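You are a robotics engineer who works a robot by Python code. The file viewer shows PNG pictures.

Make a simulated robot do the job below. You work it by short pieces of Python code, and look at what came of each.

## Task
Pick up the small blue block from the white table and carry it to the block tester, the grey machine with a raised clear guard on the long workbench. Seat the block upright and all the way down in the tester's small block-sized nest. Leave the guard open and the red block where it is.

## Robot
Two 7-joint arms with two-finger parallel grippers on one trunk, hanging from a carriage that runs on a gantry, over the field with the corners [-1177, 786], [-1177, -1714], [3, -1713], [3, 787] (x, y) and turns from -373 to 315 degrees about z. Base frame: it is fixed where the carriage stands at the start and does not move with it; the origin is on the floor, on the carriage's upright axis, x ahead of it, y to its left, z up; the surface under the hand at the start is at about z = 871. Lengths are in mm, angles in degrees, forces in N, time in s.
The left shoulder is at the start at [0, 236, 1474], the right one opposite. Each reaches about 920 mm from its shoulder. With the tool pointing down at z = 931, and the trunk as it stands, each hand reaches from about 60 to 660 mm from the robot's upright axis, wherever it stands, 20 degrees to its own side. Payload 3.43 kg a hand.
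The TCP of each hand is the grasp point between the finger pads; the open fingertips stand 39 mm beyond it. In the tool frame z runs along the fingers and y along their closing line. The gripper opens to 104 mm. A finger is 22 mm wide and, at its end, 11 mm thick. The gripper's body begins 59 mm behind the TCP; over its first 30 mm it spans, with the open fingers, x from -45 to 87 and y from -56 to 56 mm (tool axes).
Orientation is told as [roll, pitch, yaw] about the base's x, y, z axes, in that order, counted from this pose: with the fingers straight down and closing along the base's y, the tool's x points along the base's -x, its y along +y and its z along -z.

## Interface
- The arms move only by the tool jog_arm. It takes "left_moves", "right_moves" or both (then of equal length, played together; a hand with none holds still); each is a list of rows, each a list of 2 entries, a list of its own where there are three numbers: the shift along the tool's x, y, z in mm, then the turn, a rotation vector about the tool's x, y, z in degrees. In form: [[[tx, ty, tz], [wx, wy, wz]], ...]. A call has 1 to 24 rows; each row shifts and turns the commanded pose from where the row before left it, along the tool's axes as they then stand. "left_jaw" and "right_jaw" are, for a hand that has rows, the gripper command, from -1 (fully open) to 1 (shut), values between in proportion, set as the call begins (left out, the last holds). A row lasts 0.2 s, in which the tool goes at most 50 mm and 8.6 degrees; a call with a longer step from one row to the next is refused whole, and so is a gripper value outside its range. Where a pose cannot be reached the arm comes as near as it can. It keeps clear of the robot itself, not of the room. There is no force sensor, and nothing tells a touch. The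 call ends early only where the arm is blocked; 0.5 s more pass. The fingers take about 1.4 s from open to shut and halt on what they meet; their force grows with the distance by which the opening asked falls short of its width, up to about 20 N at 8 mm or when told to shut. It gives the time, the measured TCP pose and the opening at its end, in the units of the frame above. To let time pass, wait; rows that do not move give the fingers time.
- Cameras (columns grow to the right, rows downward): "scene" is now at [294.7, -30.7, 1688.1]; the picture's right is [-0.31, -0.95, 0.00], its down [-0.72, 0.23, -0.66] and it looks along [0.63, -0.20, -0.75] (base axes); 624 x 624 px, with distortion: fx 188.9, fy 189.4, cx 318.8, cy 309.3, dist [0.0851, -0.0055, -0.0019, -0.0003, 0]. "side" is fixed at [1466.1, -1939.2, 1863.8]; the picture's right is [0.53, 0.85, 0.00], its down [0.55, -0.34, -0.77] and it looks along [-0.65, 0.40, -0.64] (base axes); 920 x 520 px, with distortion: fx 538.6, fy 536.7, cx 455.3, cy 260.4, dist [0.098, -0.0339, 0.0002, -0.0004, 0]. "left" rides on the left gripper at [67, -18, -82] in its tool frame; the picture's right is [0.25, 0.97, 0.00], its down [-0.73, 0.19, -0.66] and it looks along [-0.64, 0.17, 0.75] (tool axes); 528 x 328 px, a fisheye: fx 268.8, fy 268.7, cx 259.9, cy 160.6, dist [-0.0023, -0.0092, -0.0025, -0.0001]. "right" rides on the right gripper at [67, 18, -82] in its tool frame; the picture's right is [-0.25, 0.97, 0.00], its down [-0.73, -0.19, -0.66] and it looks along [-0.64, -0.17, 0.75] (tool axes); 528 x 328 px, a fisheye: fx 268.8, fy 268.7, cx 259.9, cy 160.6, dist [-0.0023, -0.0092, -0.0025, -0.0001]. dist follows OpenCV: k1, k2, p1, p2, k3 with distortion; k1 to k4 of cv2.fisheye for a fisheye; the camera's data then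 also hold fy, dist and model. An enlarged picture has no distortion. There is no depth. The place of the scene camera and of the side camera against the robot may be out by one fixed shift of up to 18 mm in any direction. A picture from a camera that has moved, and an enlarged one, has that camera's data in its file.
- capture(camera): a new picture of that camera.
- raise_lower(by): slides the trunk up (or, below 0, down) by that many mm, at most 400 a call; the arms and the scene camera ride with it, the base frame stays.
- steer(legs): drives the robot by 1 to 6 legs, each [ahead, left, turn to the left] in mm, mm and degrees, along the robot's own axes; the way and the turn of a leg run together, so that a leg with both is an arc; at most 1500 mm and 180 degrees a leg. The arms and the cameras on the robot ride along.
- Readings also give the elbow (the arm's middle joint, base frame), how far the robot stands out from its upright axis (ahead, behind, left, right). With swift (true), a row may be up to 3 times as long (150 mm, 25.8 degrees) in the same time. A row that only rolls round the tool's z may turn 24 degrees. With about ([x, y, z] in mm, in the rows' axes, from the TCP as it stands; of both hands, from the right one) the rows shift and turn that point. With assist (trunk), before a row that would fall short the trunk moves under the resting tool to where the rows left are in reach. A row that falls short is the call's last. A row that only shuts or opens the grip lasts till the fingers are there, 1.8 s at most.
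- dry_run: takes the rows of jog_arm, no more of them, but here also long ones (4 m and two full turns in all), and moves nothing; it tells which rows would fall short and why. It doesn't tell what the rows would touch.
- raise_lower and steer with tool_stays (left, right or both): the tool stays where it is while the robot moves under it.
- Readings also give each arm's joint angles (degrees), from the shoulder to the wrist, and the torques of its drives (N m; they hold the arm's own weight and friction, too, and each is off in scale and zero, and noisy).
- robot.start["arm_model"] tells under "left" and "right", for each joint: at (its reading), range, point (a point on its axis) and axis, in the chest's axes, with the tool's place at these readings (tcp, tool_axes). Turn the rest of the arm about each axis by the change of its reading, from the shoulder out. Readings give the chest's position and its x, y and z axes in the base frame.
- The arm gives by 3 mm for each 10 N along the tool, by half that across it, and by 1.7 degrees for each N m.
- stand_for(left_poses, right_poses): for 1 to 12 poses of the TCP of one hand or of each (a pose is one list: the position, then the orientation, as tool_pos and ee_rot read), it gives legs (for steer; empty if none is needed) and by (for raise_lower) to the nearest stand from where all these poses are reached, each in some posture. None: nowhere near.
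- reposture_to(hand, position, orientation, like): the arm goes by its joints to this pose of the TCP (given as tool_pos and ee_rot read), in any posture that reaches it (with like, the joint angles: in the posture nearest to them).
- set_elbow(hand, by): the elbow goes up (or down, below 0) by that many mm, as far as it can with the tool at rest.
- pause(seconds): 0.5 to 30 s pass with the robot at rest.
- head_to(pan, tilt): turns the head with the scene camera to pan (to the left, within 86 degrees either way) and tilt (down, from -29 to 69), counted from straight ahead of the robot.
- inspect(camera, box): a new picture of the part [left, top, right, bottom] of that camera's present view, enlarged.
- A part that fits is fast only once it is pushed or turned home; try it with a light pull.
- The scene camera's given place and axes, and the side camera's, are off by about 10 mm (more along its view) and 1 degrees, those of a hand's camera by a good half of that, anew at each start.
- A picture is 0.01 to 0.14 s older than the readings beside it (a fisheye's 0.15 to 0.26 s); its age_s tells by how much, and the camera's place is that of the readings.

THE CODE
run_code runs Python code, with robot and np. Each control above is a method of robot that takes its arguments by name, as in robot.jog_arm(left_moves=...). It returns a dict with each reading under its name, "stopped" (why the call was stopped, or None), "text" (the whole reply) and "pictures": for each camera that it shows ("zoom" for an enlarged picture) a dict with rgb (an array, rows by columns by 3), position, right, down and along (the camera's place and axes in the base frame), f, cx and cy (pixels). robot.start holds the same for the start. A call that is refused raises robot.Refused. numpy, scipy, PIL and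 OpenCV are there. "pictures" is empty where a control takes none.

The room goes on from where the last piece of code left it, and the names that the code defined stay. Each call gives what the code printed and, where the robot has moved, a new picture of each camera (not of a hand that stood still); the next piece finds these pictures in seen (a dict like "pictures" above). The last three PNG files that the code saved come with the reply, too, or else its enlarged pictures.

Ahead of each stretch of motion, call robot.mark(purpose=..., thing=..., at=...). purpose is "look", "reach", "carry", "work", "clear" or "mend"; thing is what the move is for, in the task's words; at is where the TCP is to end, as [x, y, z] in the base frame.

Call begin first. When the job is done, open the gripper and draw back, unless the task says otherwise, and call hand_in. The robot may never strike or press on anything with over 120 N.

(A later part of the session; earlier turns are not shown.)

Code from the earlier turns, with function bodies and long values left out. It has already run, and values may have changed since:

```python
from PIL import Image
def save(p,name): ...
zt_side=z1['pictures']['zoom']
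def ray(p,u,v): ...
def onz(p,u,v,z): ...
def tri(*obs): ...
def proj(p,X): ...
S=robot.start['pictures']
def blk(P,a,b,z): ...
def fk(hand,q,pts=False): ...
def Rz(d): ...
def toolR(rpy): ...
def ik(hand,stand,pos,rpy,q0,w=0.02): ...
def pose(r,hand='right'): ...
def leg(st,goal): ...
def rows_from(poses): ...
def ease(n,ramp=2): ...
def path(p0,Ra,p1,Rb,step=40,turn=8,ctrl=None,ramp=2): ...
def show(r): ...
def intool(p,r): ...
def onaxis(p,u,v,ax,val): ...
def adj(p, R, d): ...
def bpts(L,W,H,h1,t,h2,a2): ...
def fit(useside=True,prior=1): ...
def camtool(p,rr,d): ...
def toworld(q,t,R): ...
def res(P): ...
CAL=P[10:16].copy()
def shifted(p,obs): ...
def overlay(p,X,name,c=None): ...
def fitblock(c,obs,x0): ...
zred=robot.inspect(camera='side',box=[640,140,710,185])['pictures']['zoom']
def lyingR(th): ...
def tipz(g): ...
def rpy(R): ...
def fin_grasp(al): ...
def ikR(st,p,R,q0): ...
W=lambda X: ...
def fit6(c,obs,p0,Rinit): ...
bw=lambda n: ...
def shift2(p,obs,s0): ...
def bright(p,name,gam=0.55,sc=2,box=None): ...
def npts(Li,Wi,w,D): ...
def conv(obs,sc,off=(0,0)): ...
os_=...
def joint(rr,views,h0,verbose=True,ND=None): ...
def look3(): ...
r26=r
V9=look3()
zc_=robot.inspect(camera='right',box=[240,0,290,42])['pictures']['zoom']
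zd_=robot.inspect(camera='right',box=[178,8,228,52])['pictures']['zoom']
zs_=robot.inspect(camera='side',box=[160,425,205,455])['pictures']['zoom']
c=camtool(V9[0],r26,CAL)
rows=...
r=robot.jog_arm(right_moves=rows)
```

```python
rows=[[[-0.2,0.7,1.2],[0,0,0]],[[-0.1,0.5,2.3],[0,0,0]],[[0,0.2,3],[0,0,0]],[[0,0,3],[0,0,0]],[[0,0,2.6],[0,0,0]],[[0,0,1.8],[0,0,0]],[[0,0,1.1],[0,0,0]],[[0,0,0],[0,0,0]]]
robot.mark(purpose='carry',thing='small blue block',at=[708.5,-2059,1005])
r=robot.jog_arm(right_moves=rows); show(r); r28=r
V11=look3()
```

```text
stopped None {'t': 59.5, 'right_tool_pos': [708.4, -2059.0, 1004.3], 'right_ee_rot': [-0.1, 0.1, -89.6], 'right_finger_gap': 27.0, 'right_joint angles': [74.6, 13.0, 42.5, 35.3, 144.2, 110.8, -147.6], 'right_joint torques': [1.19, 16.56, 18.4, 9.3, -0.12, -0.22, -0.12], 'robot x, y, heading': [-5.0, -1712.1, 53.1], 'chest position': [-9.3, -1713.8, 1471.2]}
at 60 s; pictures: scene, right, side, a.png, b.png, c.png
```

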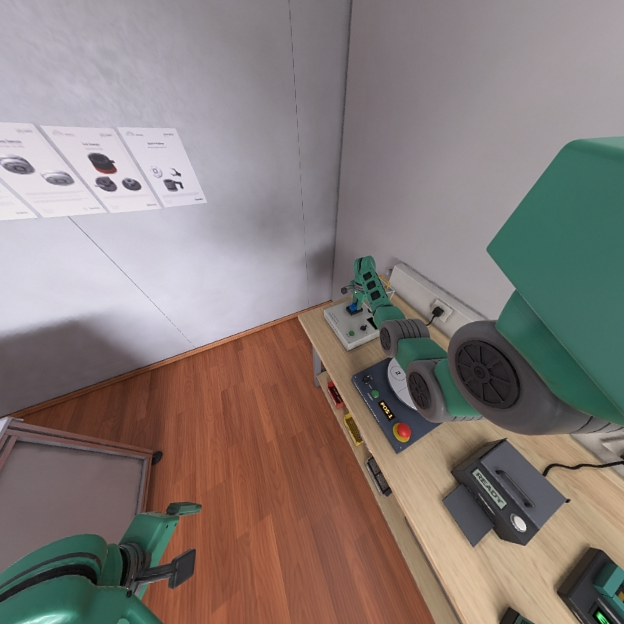

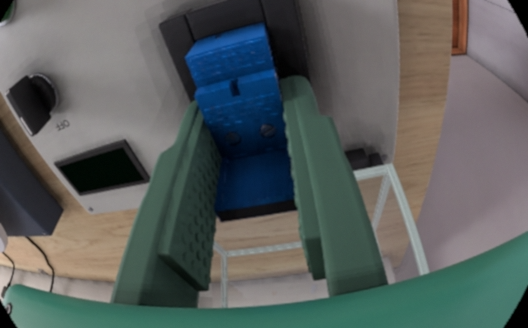

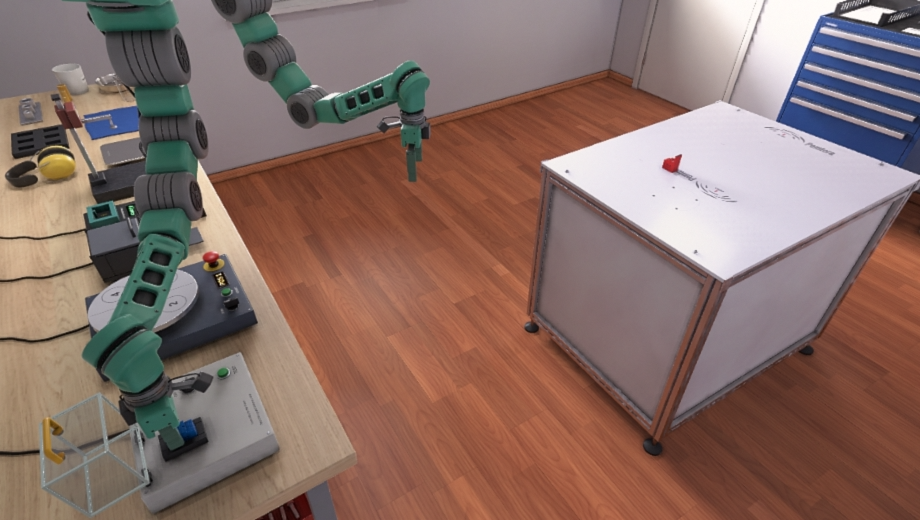

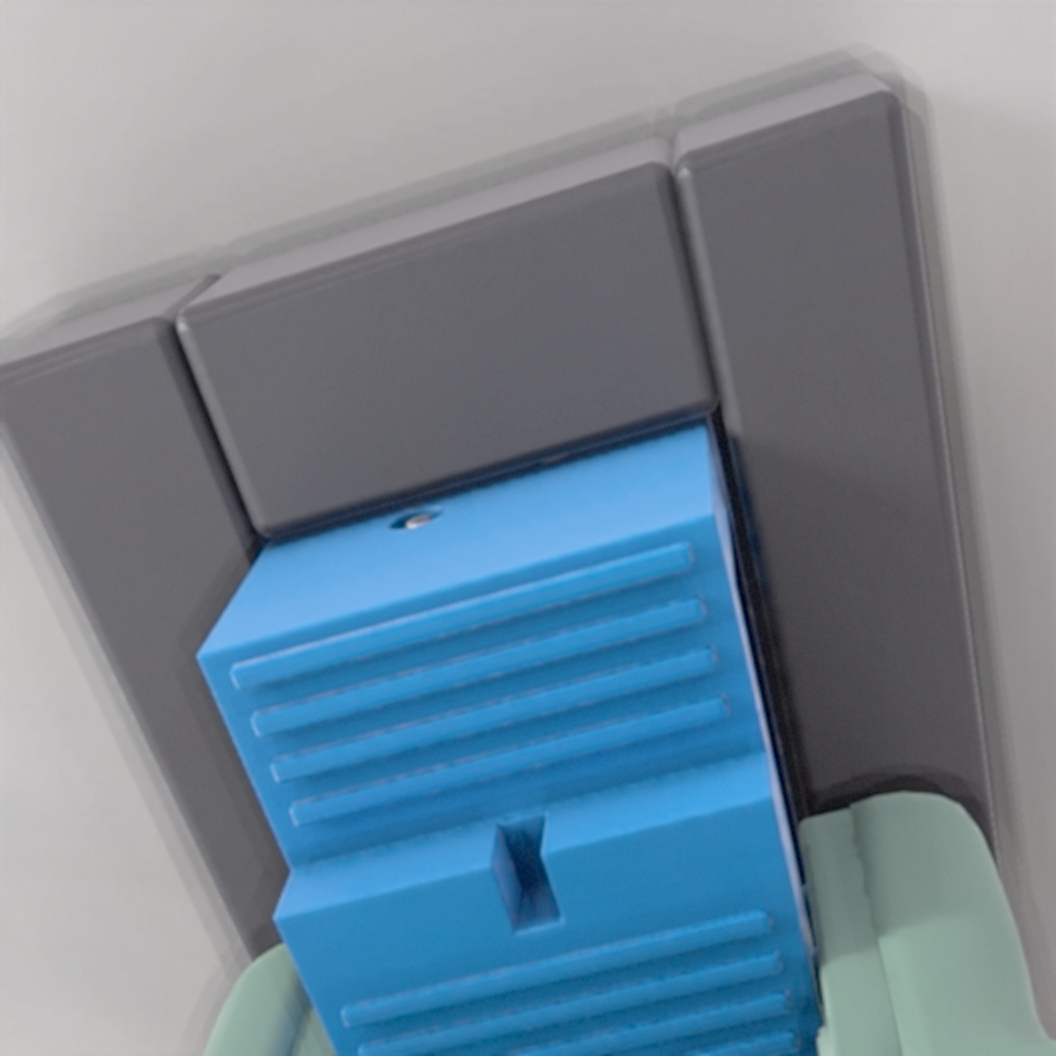

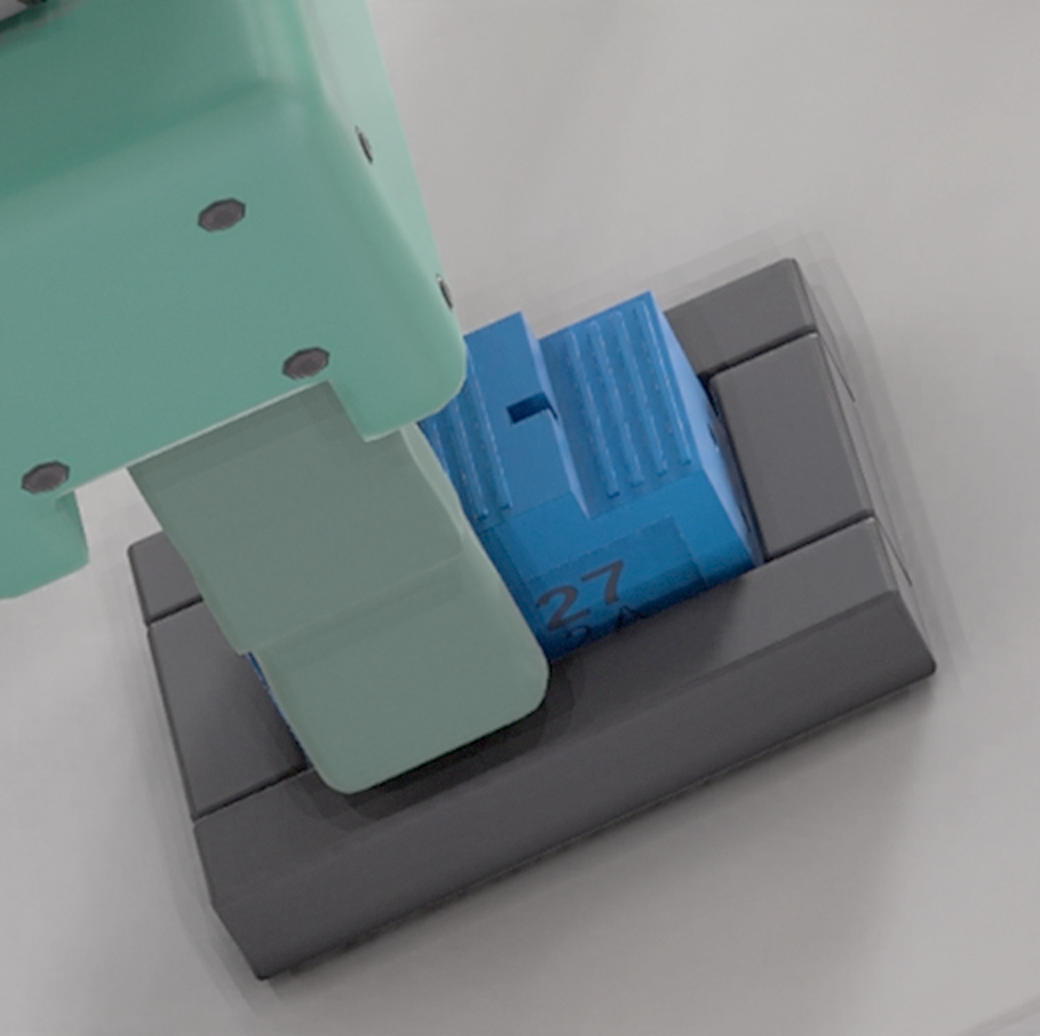

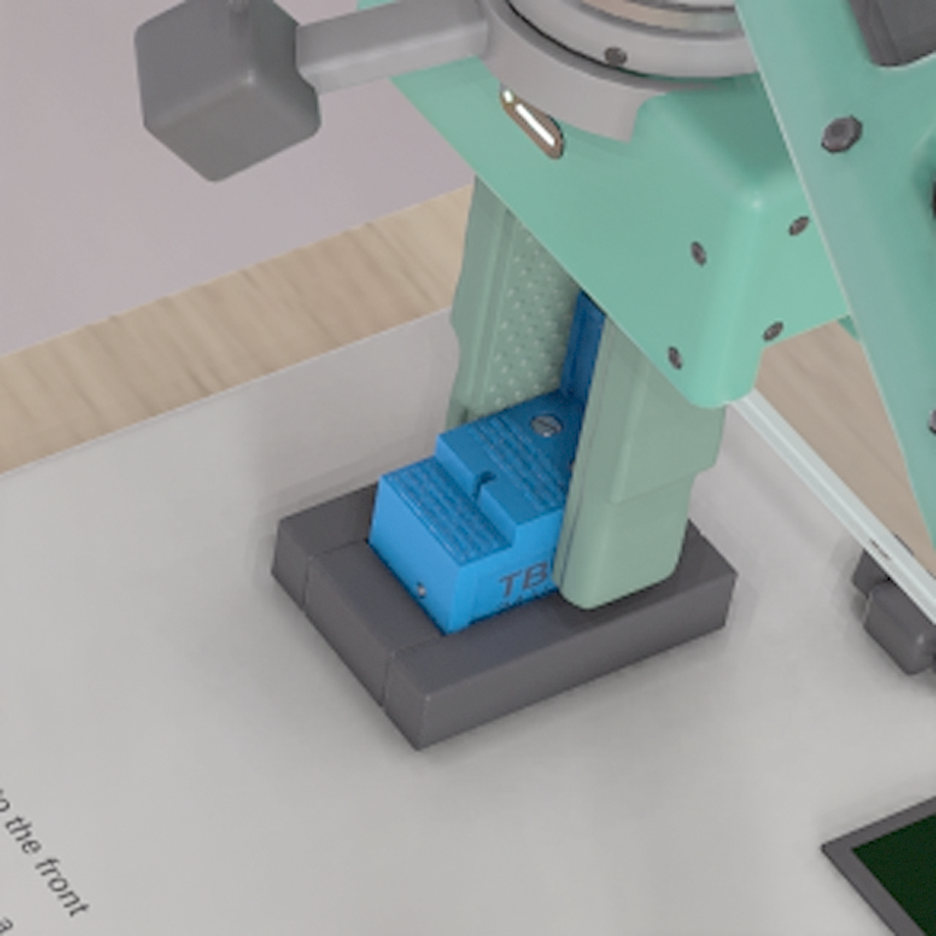

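```python
ohx=conv([('ll',714,513),('lo',197,656),('mo',274,917),('ml',771,796),('ifm',719,412),('ifp',262,541),('ofm',899,93),('sfp',175,319),('sfm',676,163)],2)
osx=conv([('lo',651,291),('mo',522,311)],2,(200,0))+[o for o in os_[4:-1]]
ocx=conv([('lo',460,562),('ll',383,476),('mo',517,524),('ml',439,435),('ofp',424,697),('ofm',279,522),('okp',737,574),('bfp',417,750),('bkp',727,625),('bfm',272,573)],1.5)
J4=joint(r28,[('hand',V11[0],ohx,1.5),('side',V11[1],osx,1.2),('scene',V11[2],ocx,1.5)],-15)
zgd=robot.inspect(camera='side',box=[70,350,230,470])['pictures']['zoom']
```

```text
block [10.62  0.11 43.22  0.04  0.    0.14] 
nest [10.25  0.43 28.54 -0.13 -0.26  0.58] dims [47.66 27.71 11.6  15.24] blockdims [45.76 26.56] 
nest-block [ -0.37   0.32 -14.67] +- [0.37 0.32 0.46] rot [-0.17 -0.26  0.44] maxres 2.1523404188983855
at 60 s; pictures: 154_zoom.png
```

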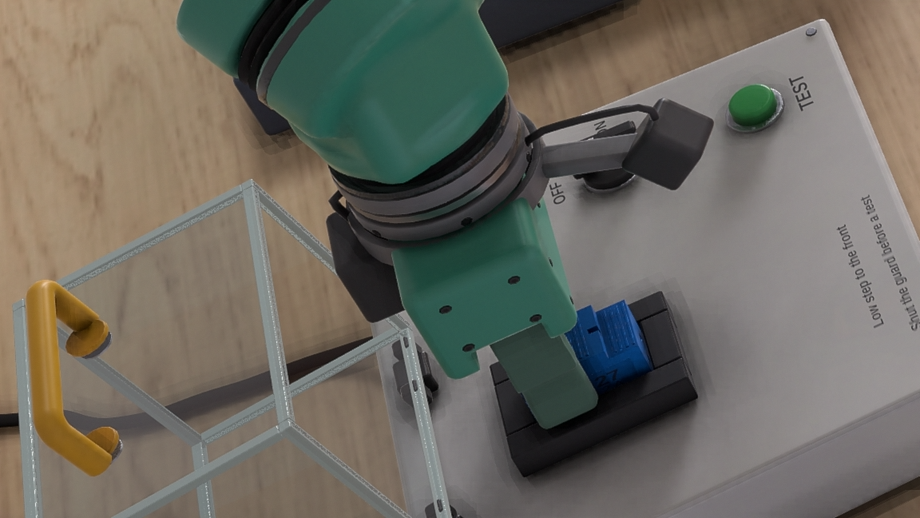

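```python
robot.mark(purpose='work',thing='small blue block',at=[708.5,-2059,1003.5])
r=robot.jog_arm(right_moves=[[[0,0,1.5],[0,0,0]],[[0,0,1.5],[0,0,0]],[[0,0,0],[0,0,0]]]); show(r); r29=r
V12=look3()
```

```text
stopped None {'t': 60.2, 'right_tool_pos': [708.5, -2059.0, 1004.3], 'right_ee_rot': [-0.1, 0.0, -89.7], 'right_finger_gap': 27.0, 'right_joint angles': [74.5, 13.0, 42.4, 35.3, 144.1, 110.8, -147.5], 'right_joint torques': [0.09, 15.33, 16.33, 8.0, 0.06, -0.42, -0.02], 'robot x, y, heading': [-5.0, -1712.1, 53.1], 'chest position': [-9.3, -1714.0, 1471.2]}
at 60 s; pictures: scene, side, a.png, b.png, c.png
```

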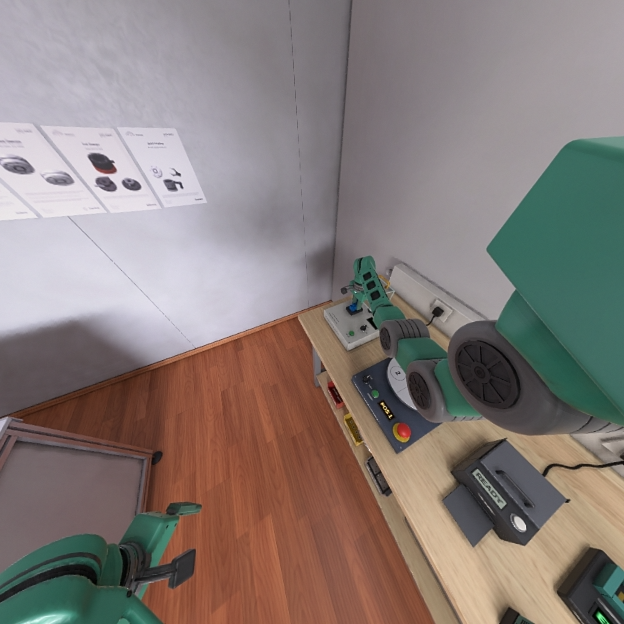

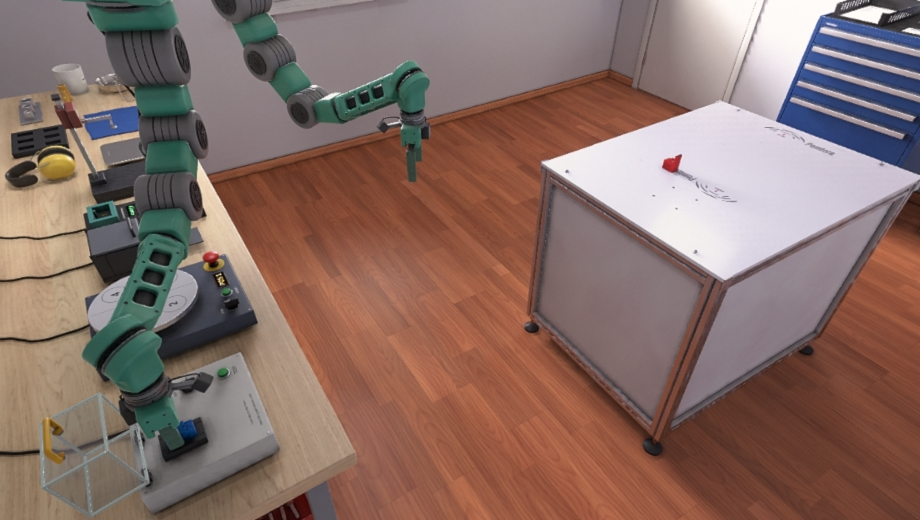

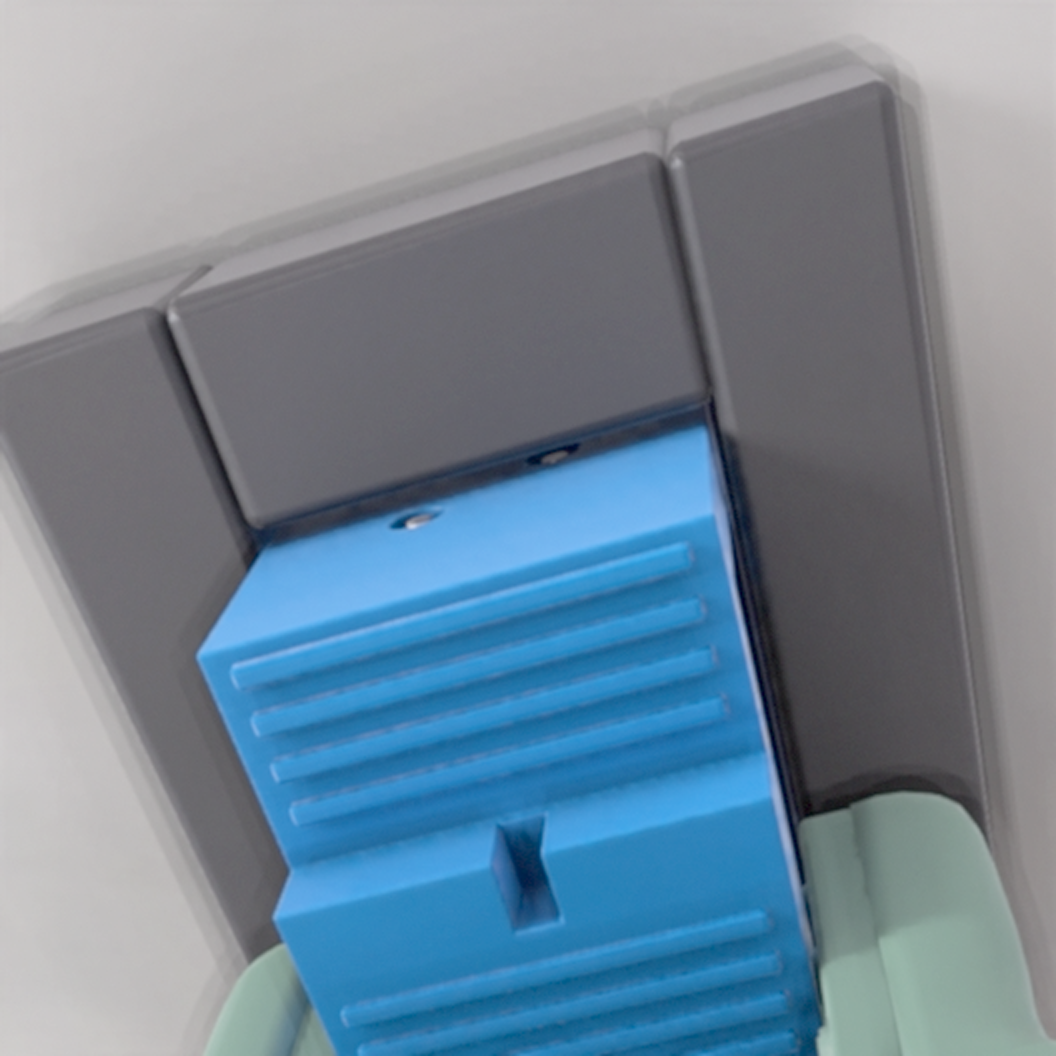

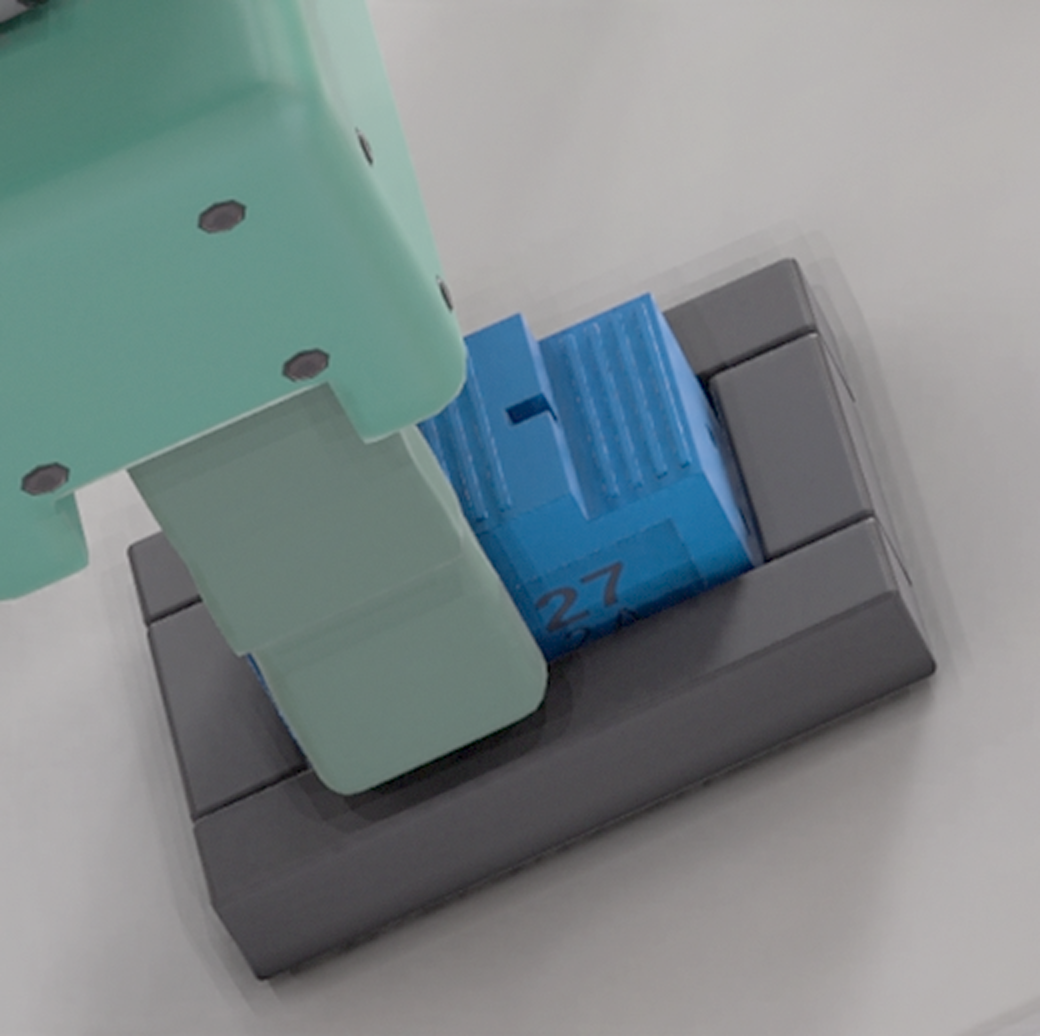

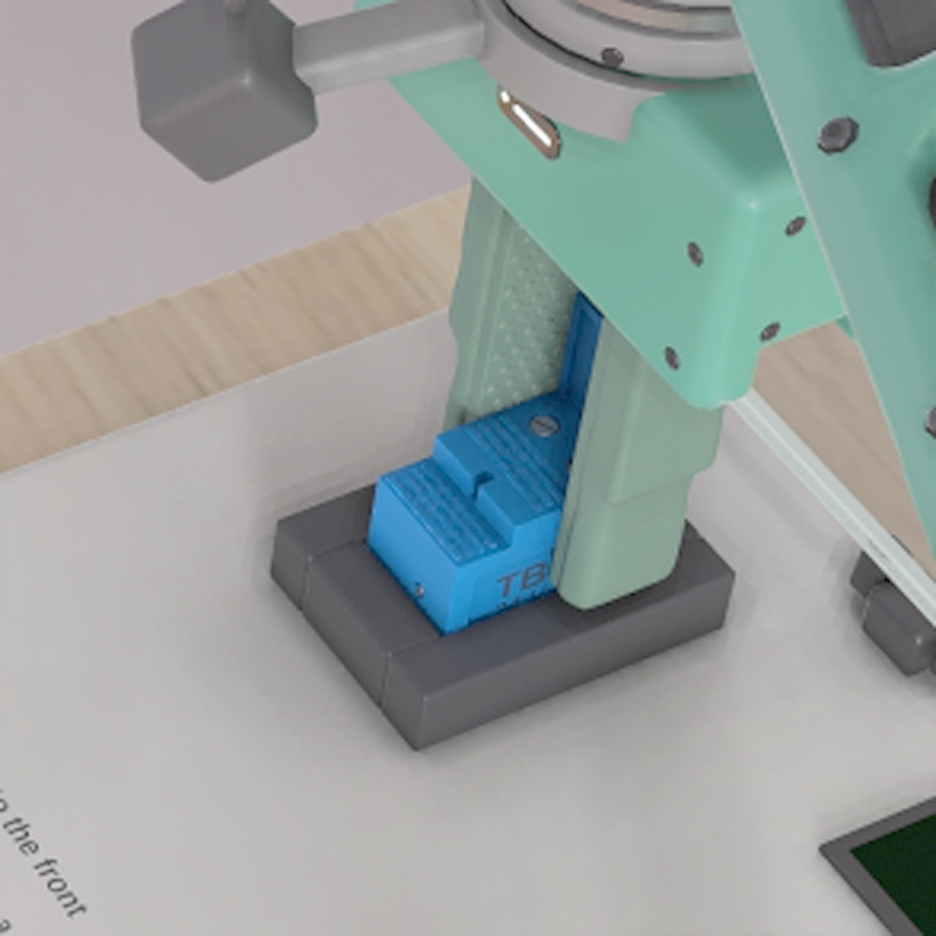

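```python
robot.mark(purpose='clear',thing='small blue block',at=[690,-1930,1130])
r=robot.jog_arm(right_moves=[[[0,0,-3],[0,0,0]],[[0,0.3,-1.3],[0,0,0]],[[0,0,0],[0,0,0]]],right_jaw=0.22); show(r); r30=r
if r['right_finger_gap']>35:
    t,R=pose(r)
    up=[(t+[0,0,h],R) for h in (0,6,20,42,66)]
    p0=up[-1][0]; p1=np.array([690,-1930,1130.]); ctrl=p0+[0,0,50]
    ps=up+[((1-s)**2*p0+2*s*(1-s)*ctrl+s*s*p1,R) for s in (0.22,0.43,0.62,0.78,0.9,0.97,1)]
    rows=rows_from(ps); d=robot.dry_run(right_moves=rows)['text']; print(d,np.linalg.norm(np.array(rows)[:,0],axis=1))
    if d.startswith('every'):
        r=robot.jog_arm(right_moves=rows,right_jaw=-1.0 if False else 0.22); show(r); r31=r
V13=look3()
```

```text
stopped None {'t': 61.2, 'right_tool_pos': [707.5, -2058.3, 1004.0], 'right_ee_rot': [-0.1, 0.0, -89.7], 'right_finger_gap': 40.5, 'right_joint angles': [74.5, 12.8, 42.5, 35.5, 144.1, 110.7, -147.4], 'right_joint torques': [-0.46, 18.33, 20.17, 10.08, 0.09, 0.05, -0.15], 'robot x, y, heading': [-5.0, -1712.1, 53.1], 'chest position': [-9.5, -1713.9, 1471.1]}
every row is in reach [ 6.   14.   22.   24.   21.02 23.54 28.09 29.85 26.4  17.04  7.68]
stopped None {'t': 63.7, 'right_tool_pos': [690.9, -1929.4, 1130.5], 'right_ee_rot': [-0.1, -0.1, -89.7], 'right_finger_gap': 40.5, 'right_joint angles': [61.7, -4.5, 66.2, 46.0, 127.6, 137.8, -151.0], 'right_joint torques': [-0.11, 16.09, 20.23, 9.98, 0.03, 0.19, -0.09], 'robot x, y, heading': [-5.0, -1712.1, 53.1], 'chest position': [-9.5, -1713.8, 1471.1]}
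at 64 s; pictures: scene, right, side, a.png, b.png, c.png
```

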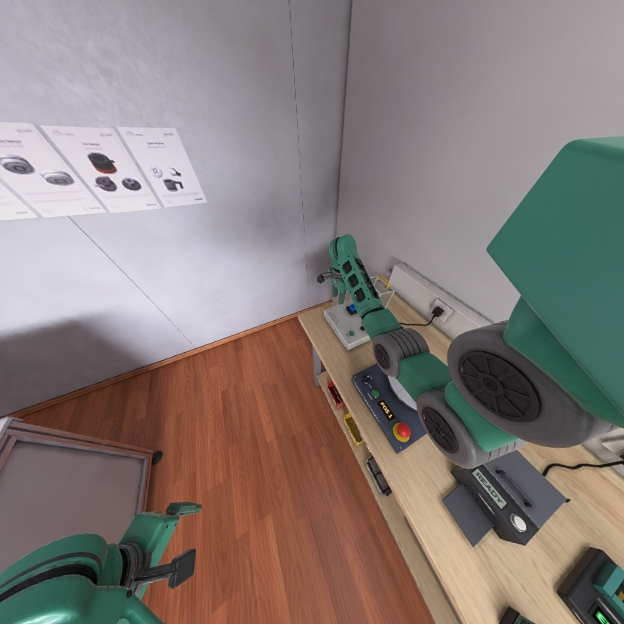

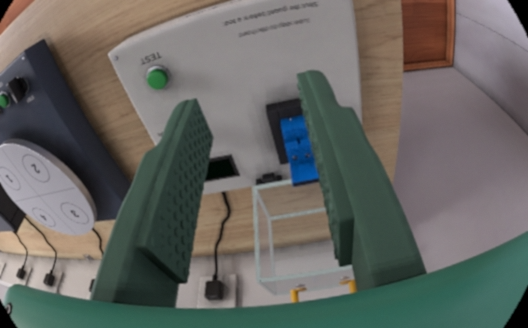

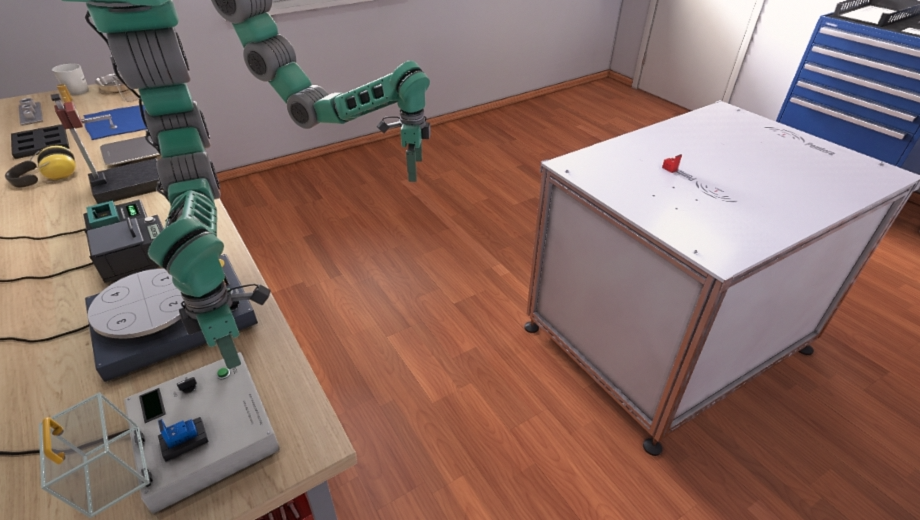

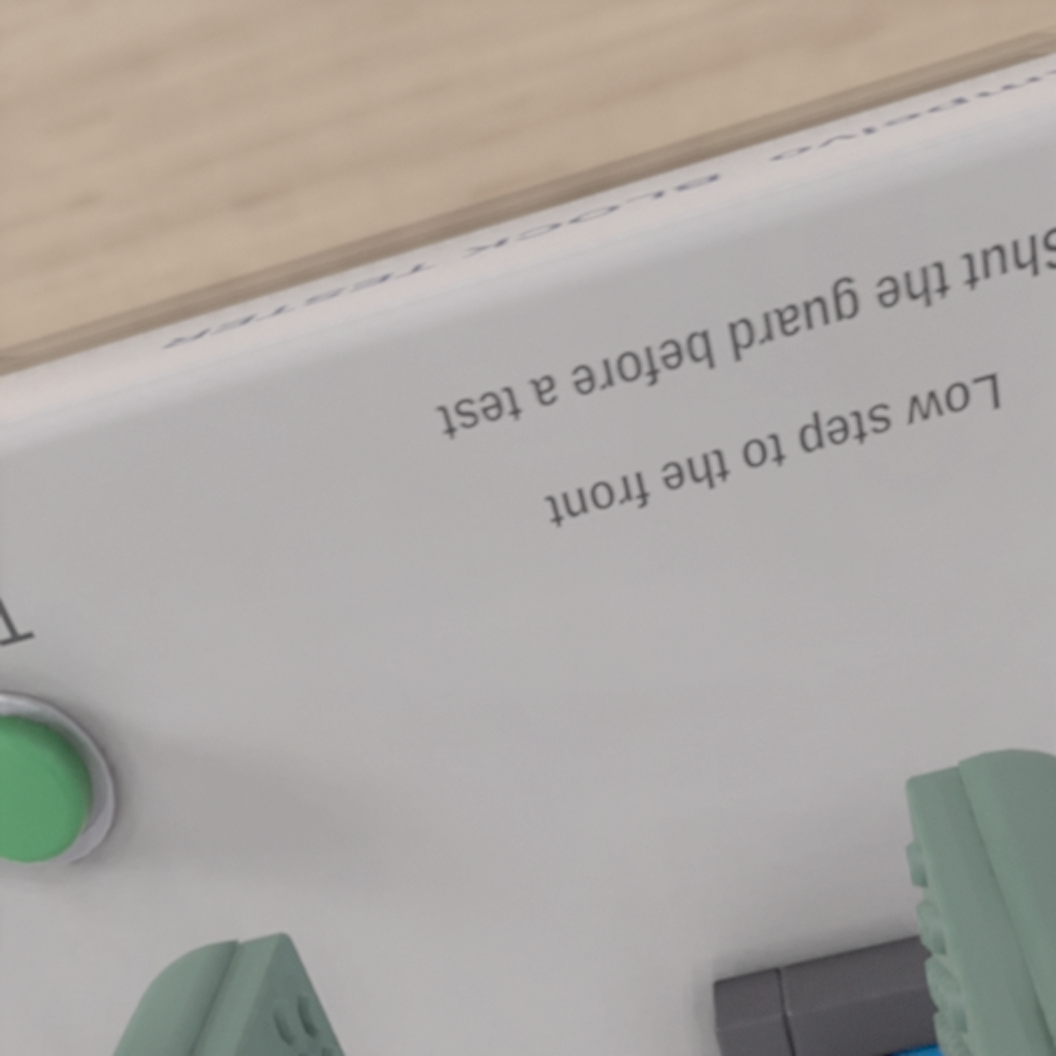

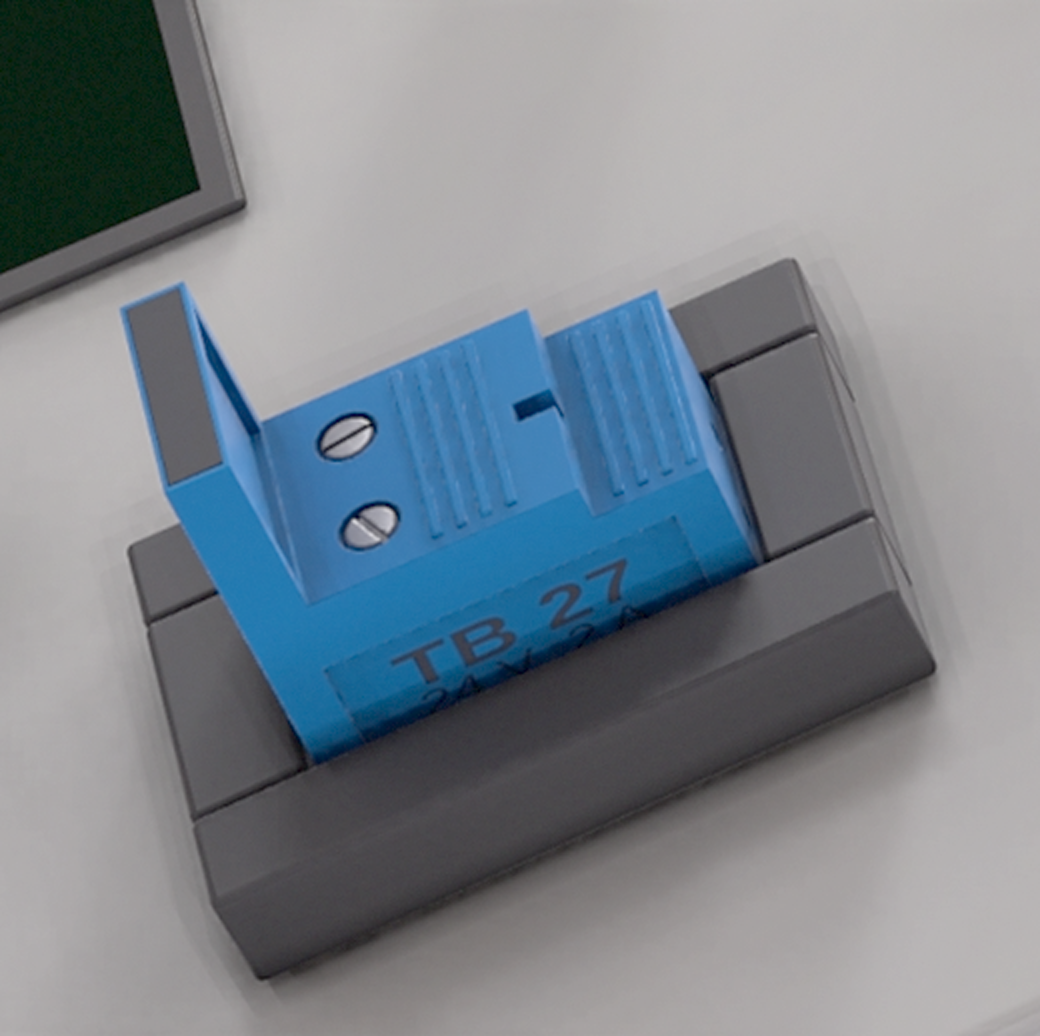

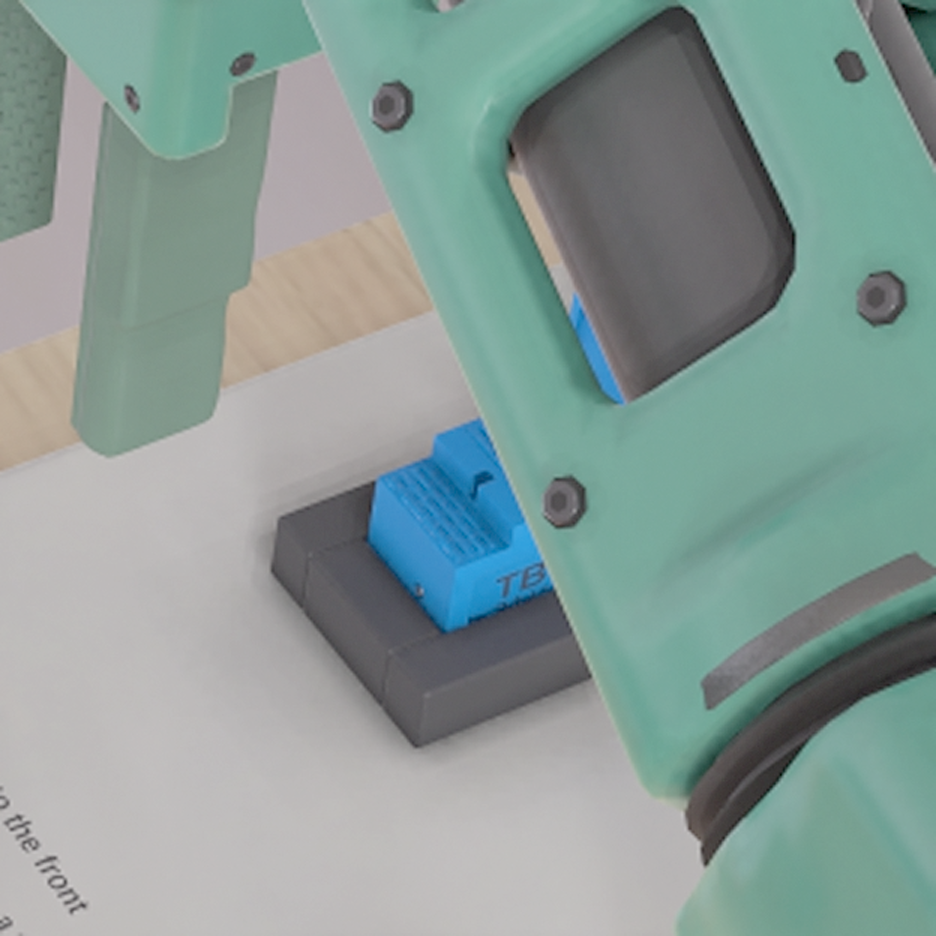

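```python
e1=robot.inspect(camera='side',box=[30,340,290,520])['pictures']['zoom']
e2=robot.inspect(camera='side',box=[640,140,710,185])['pictures']['zoom']
Image.fromarray(np.vstack([zt_side['rgb'],e1['rgb']])).save('a.png'); Image.fromarray(np.vstack([zred['rgb'],e2['rgb']])).save('b.png')
s0=S['side']['rgb']; s1=robot.capture(camera='side')['pictures']['side']['rgb']
print('red at start/now',proj(S['side'],onz(S['side'],672,163,900)),[np.argwhere((s[140:185,640:710,0].astype(int)-s[140:185,640:710,1])>70).mean(0) for s in (s0,s1)])
```

```text
red at start/now [[672.01 162.99]] [array([23.46, 31.38]), array([23.52, 31.4 ])]
at 64 s; pictures: a.png, b.png
```

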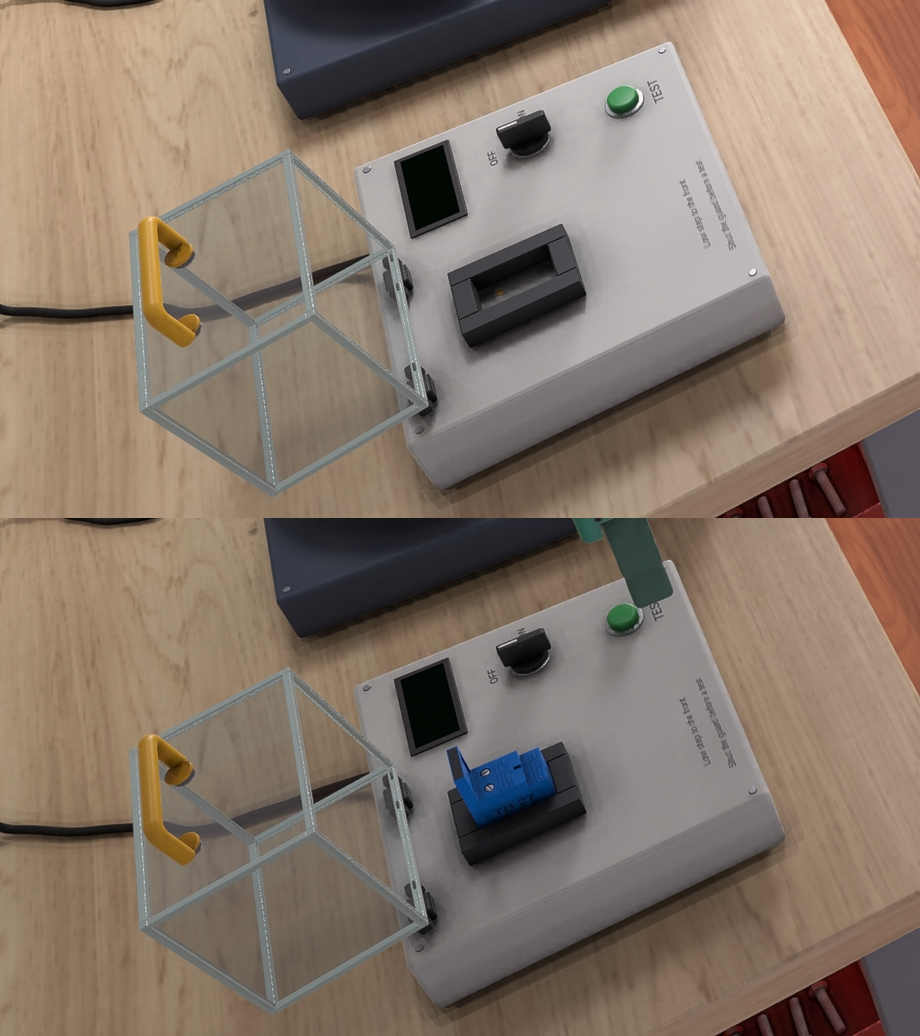

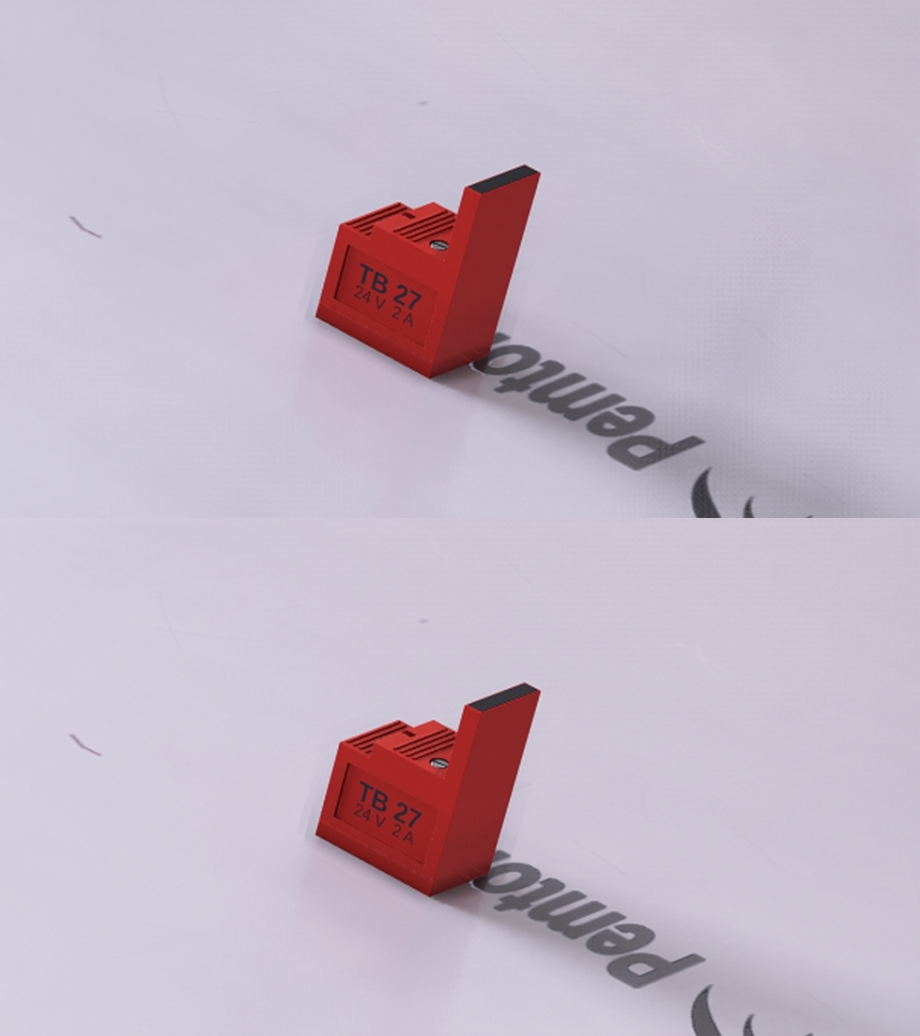

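Request:
hand_in()

```text
Handed in.
```

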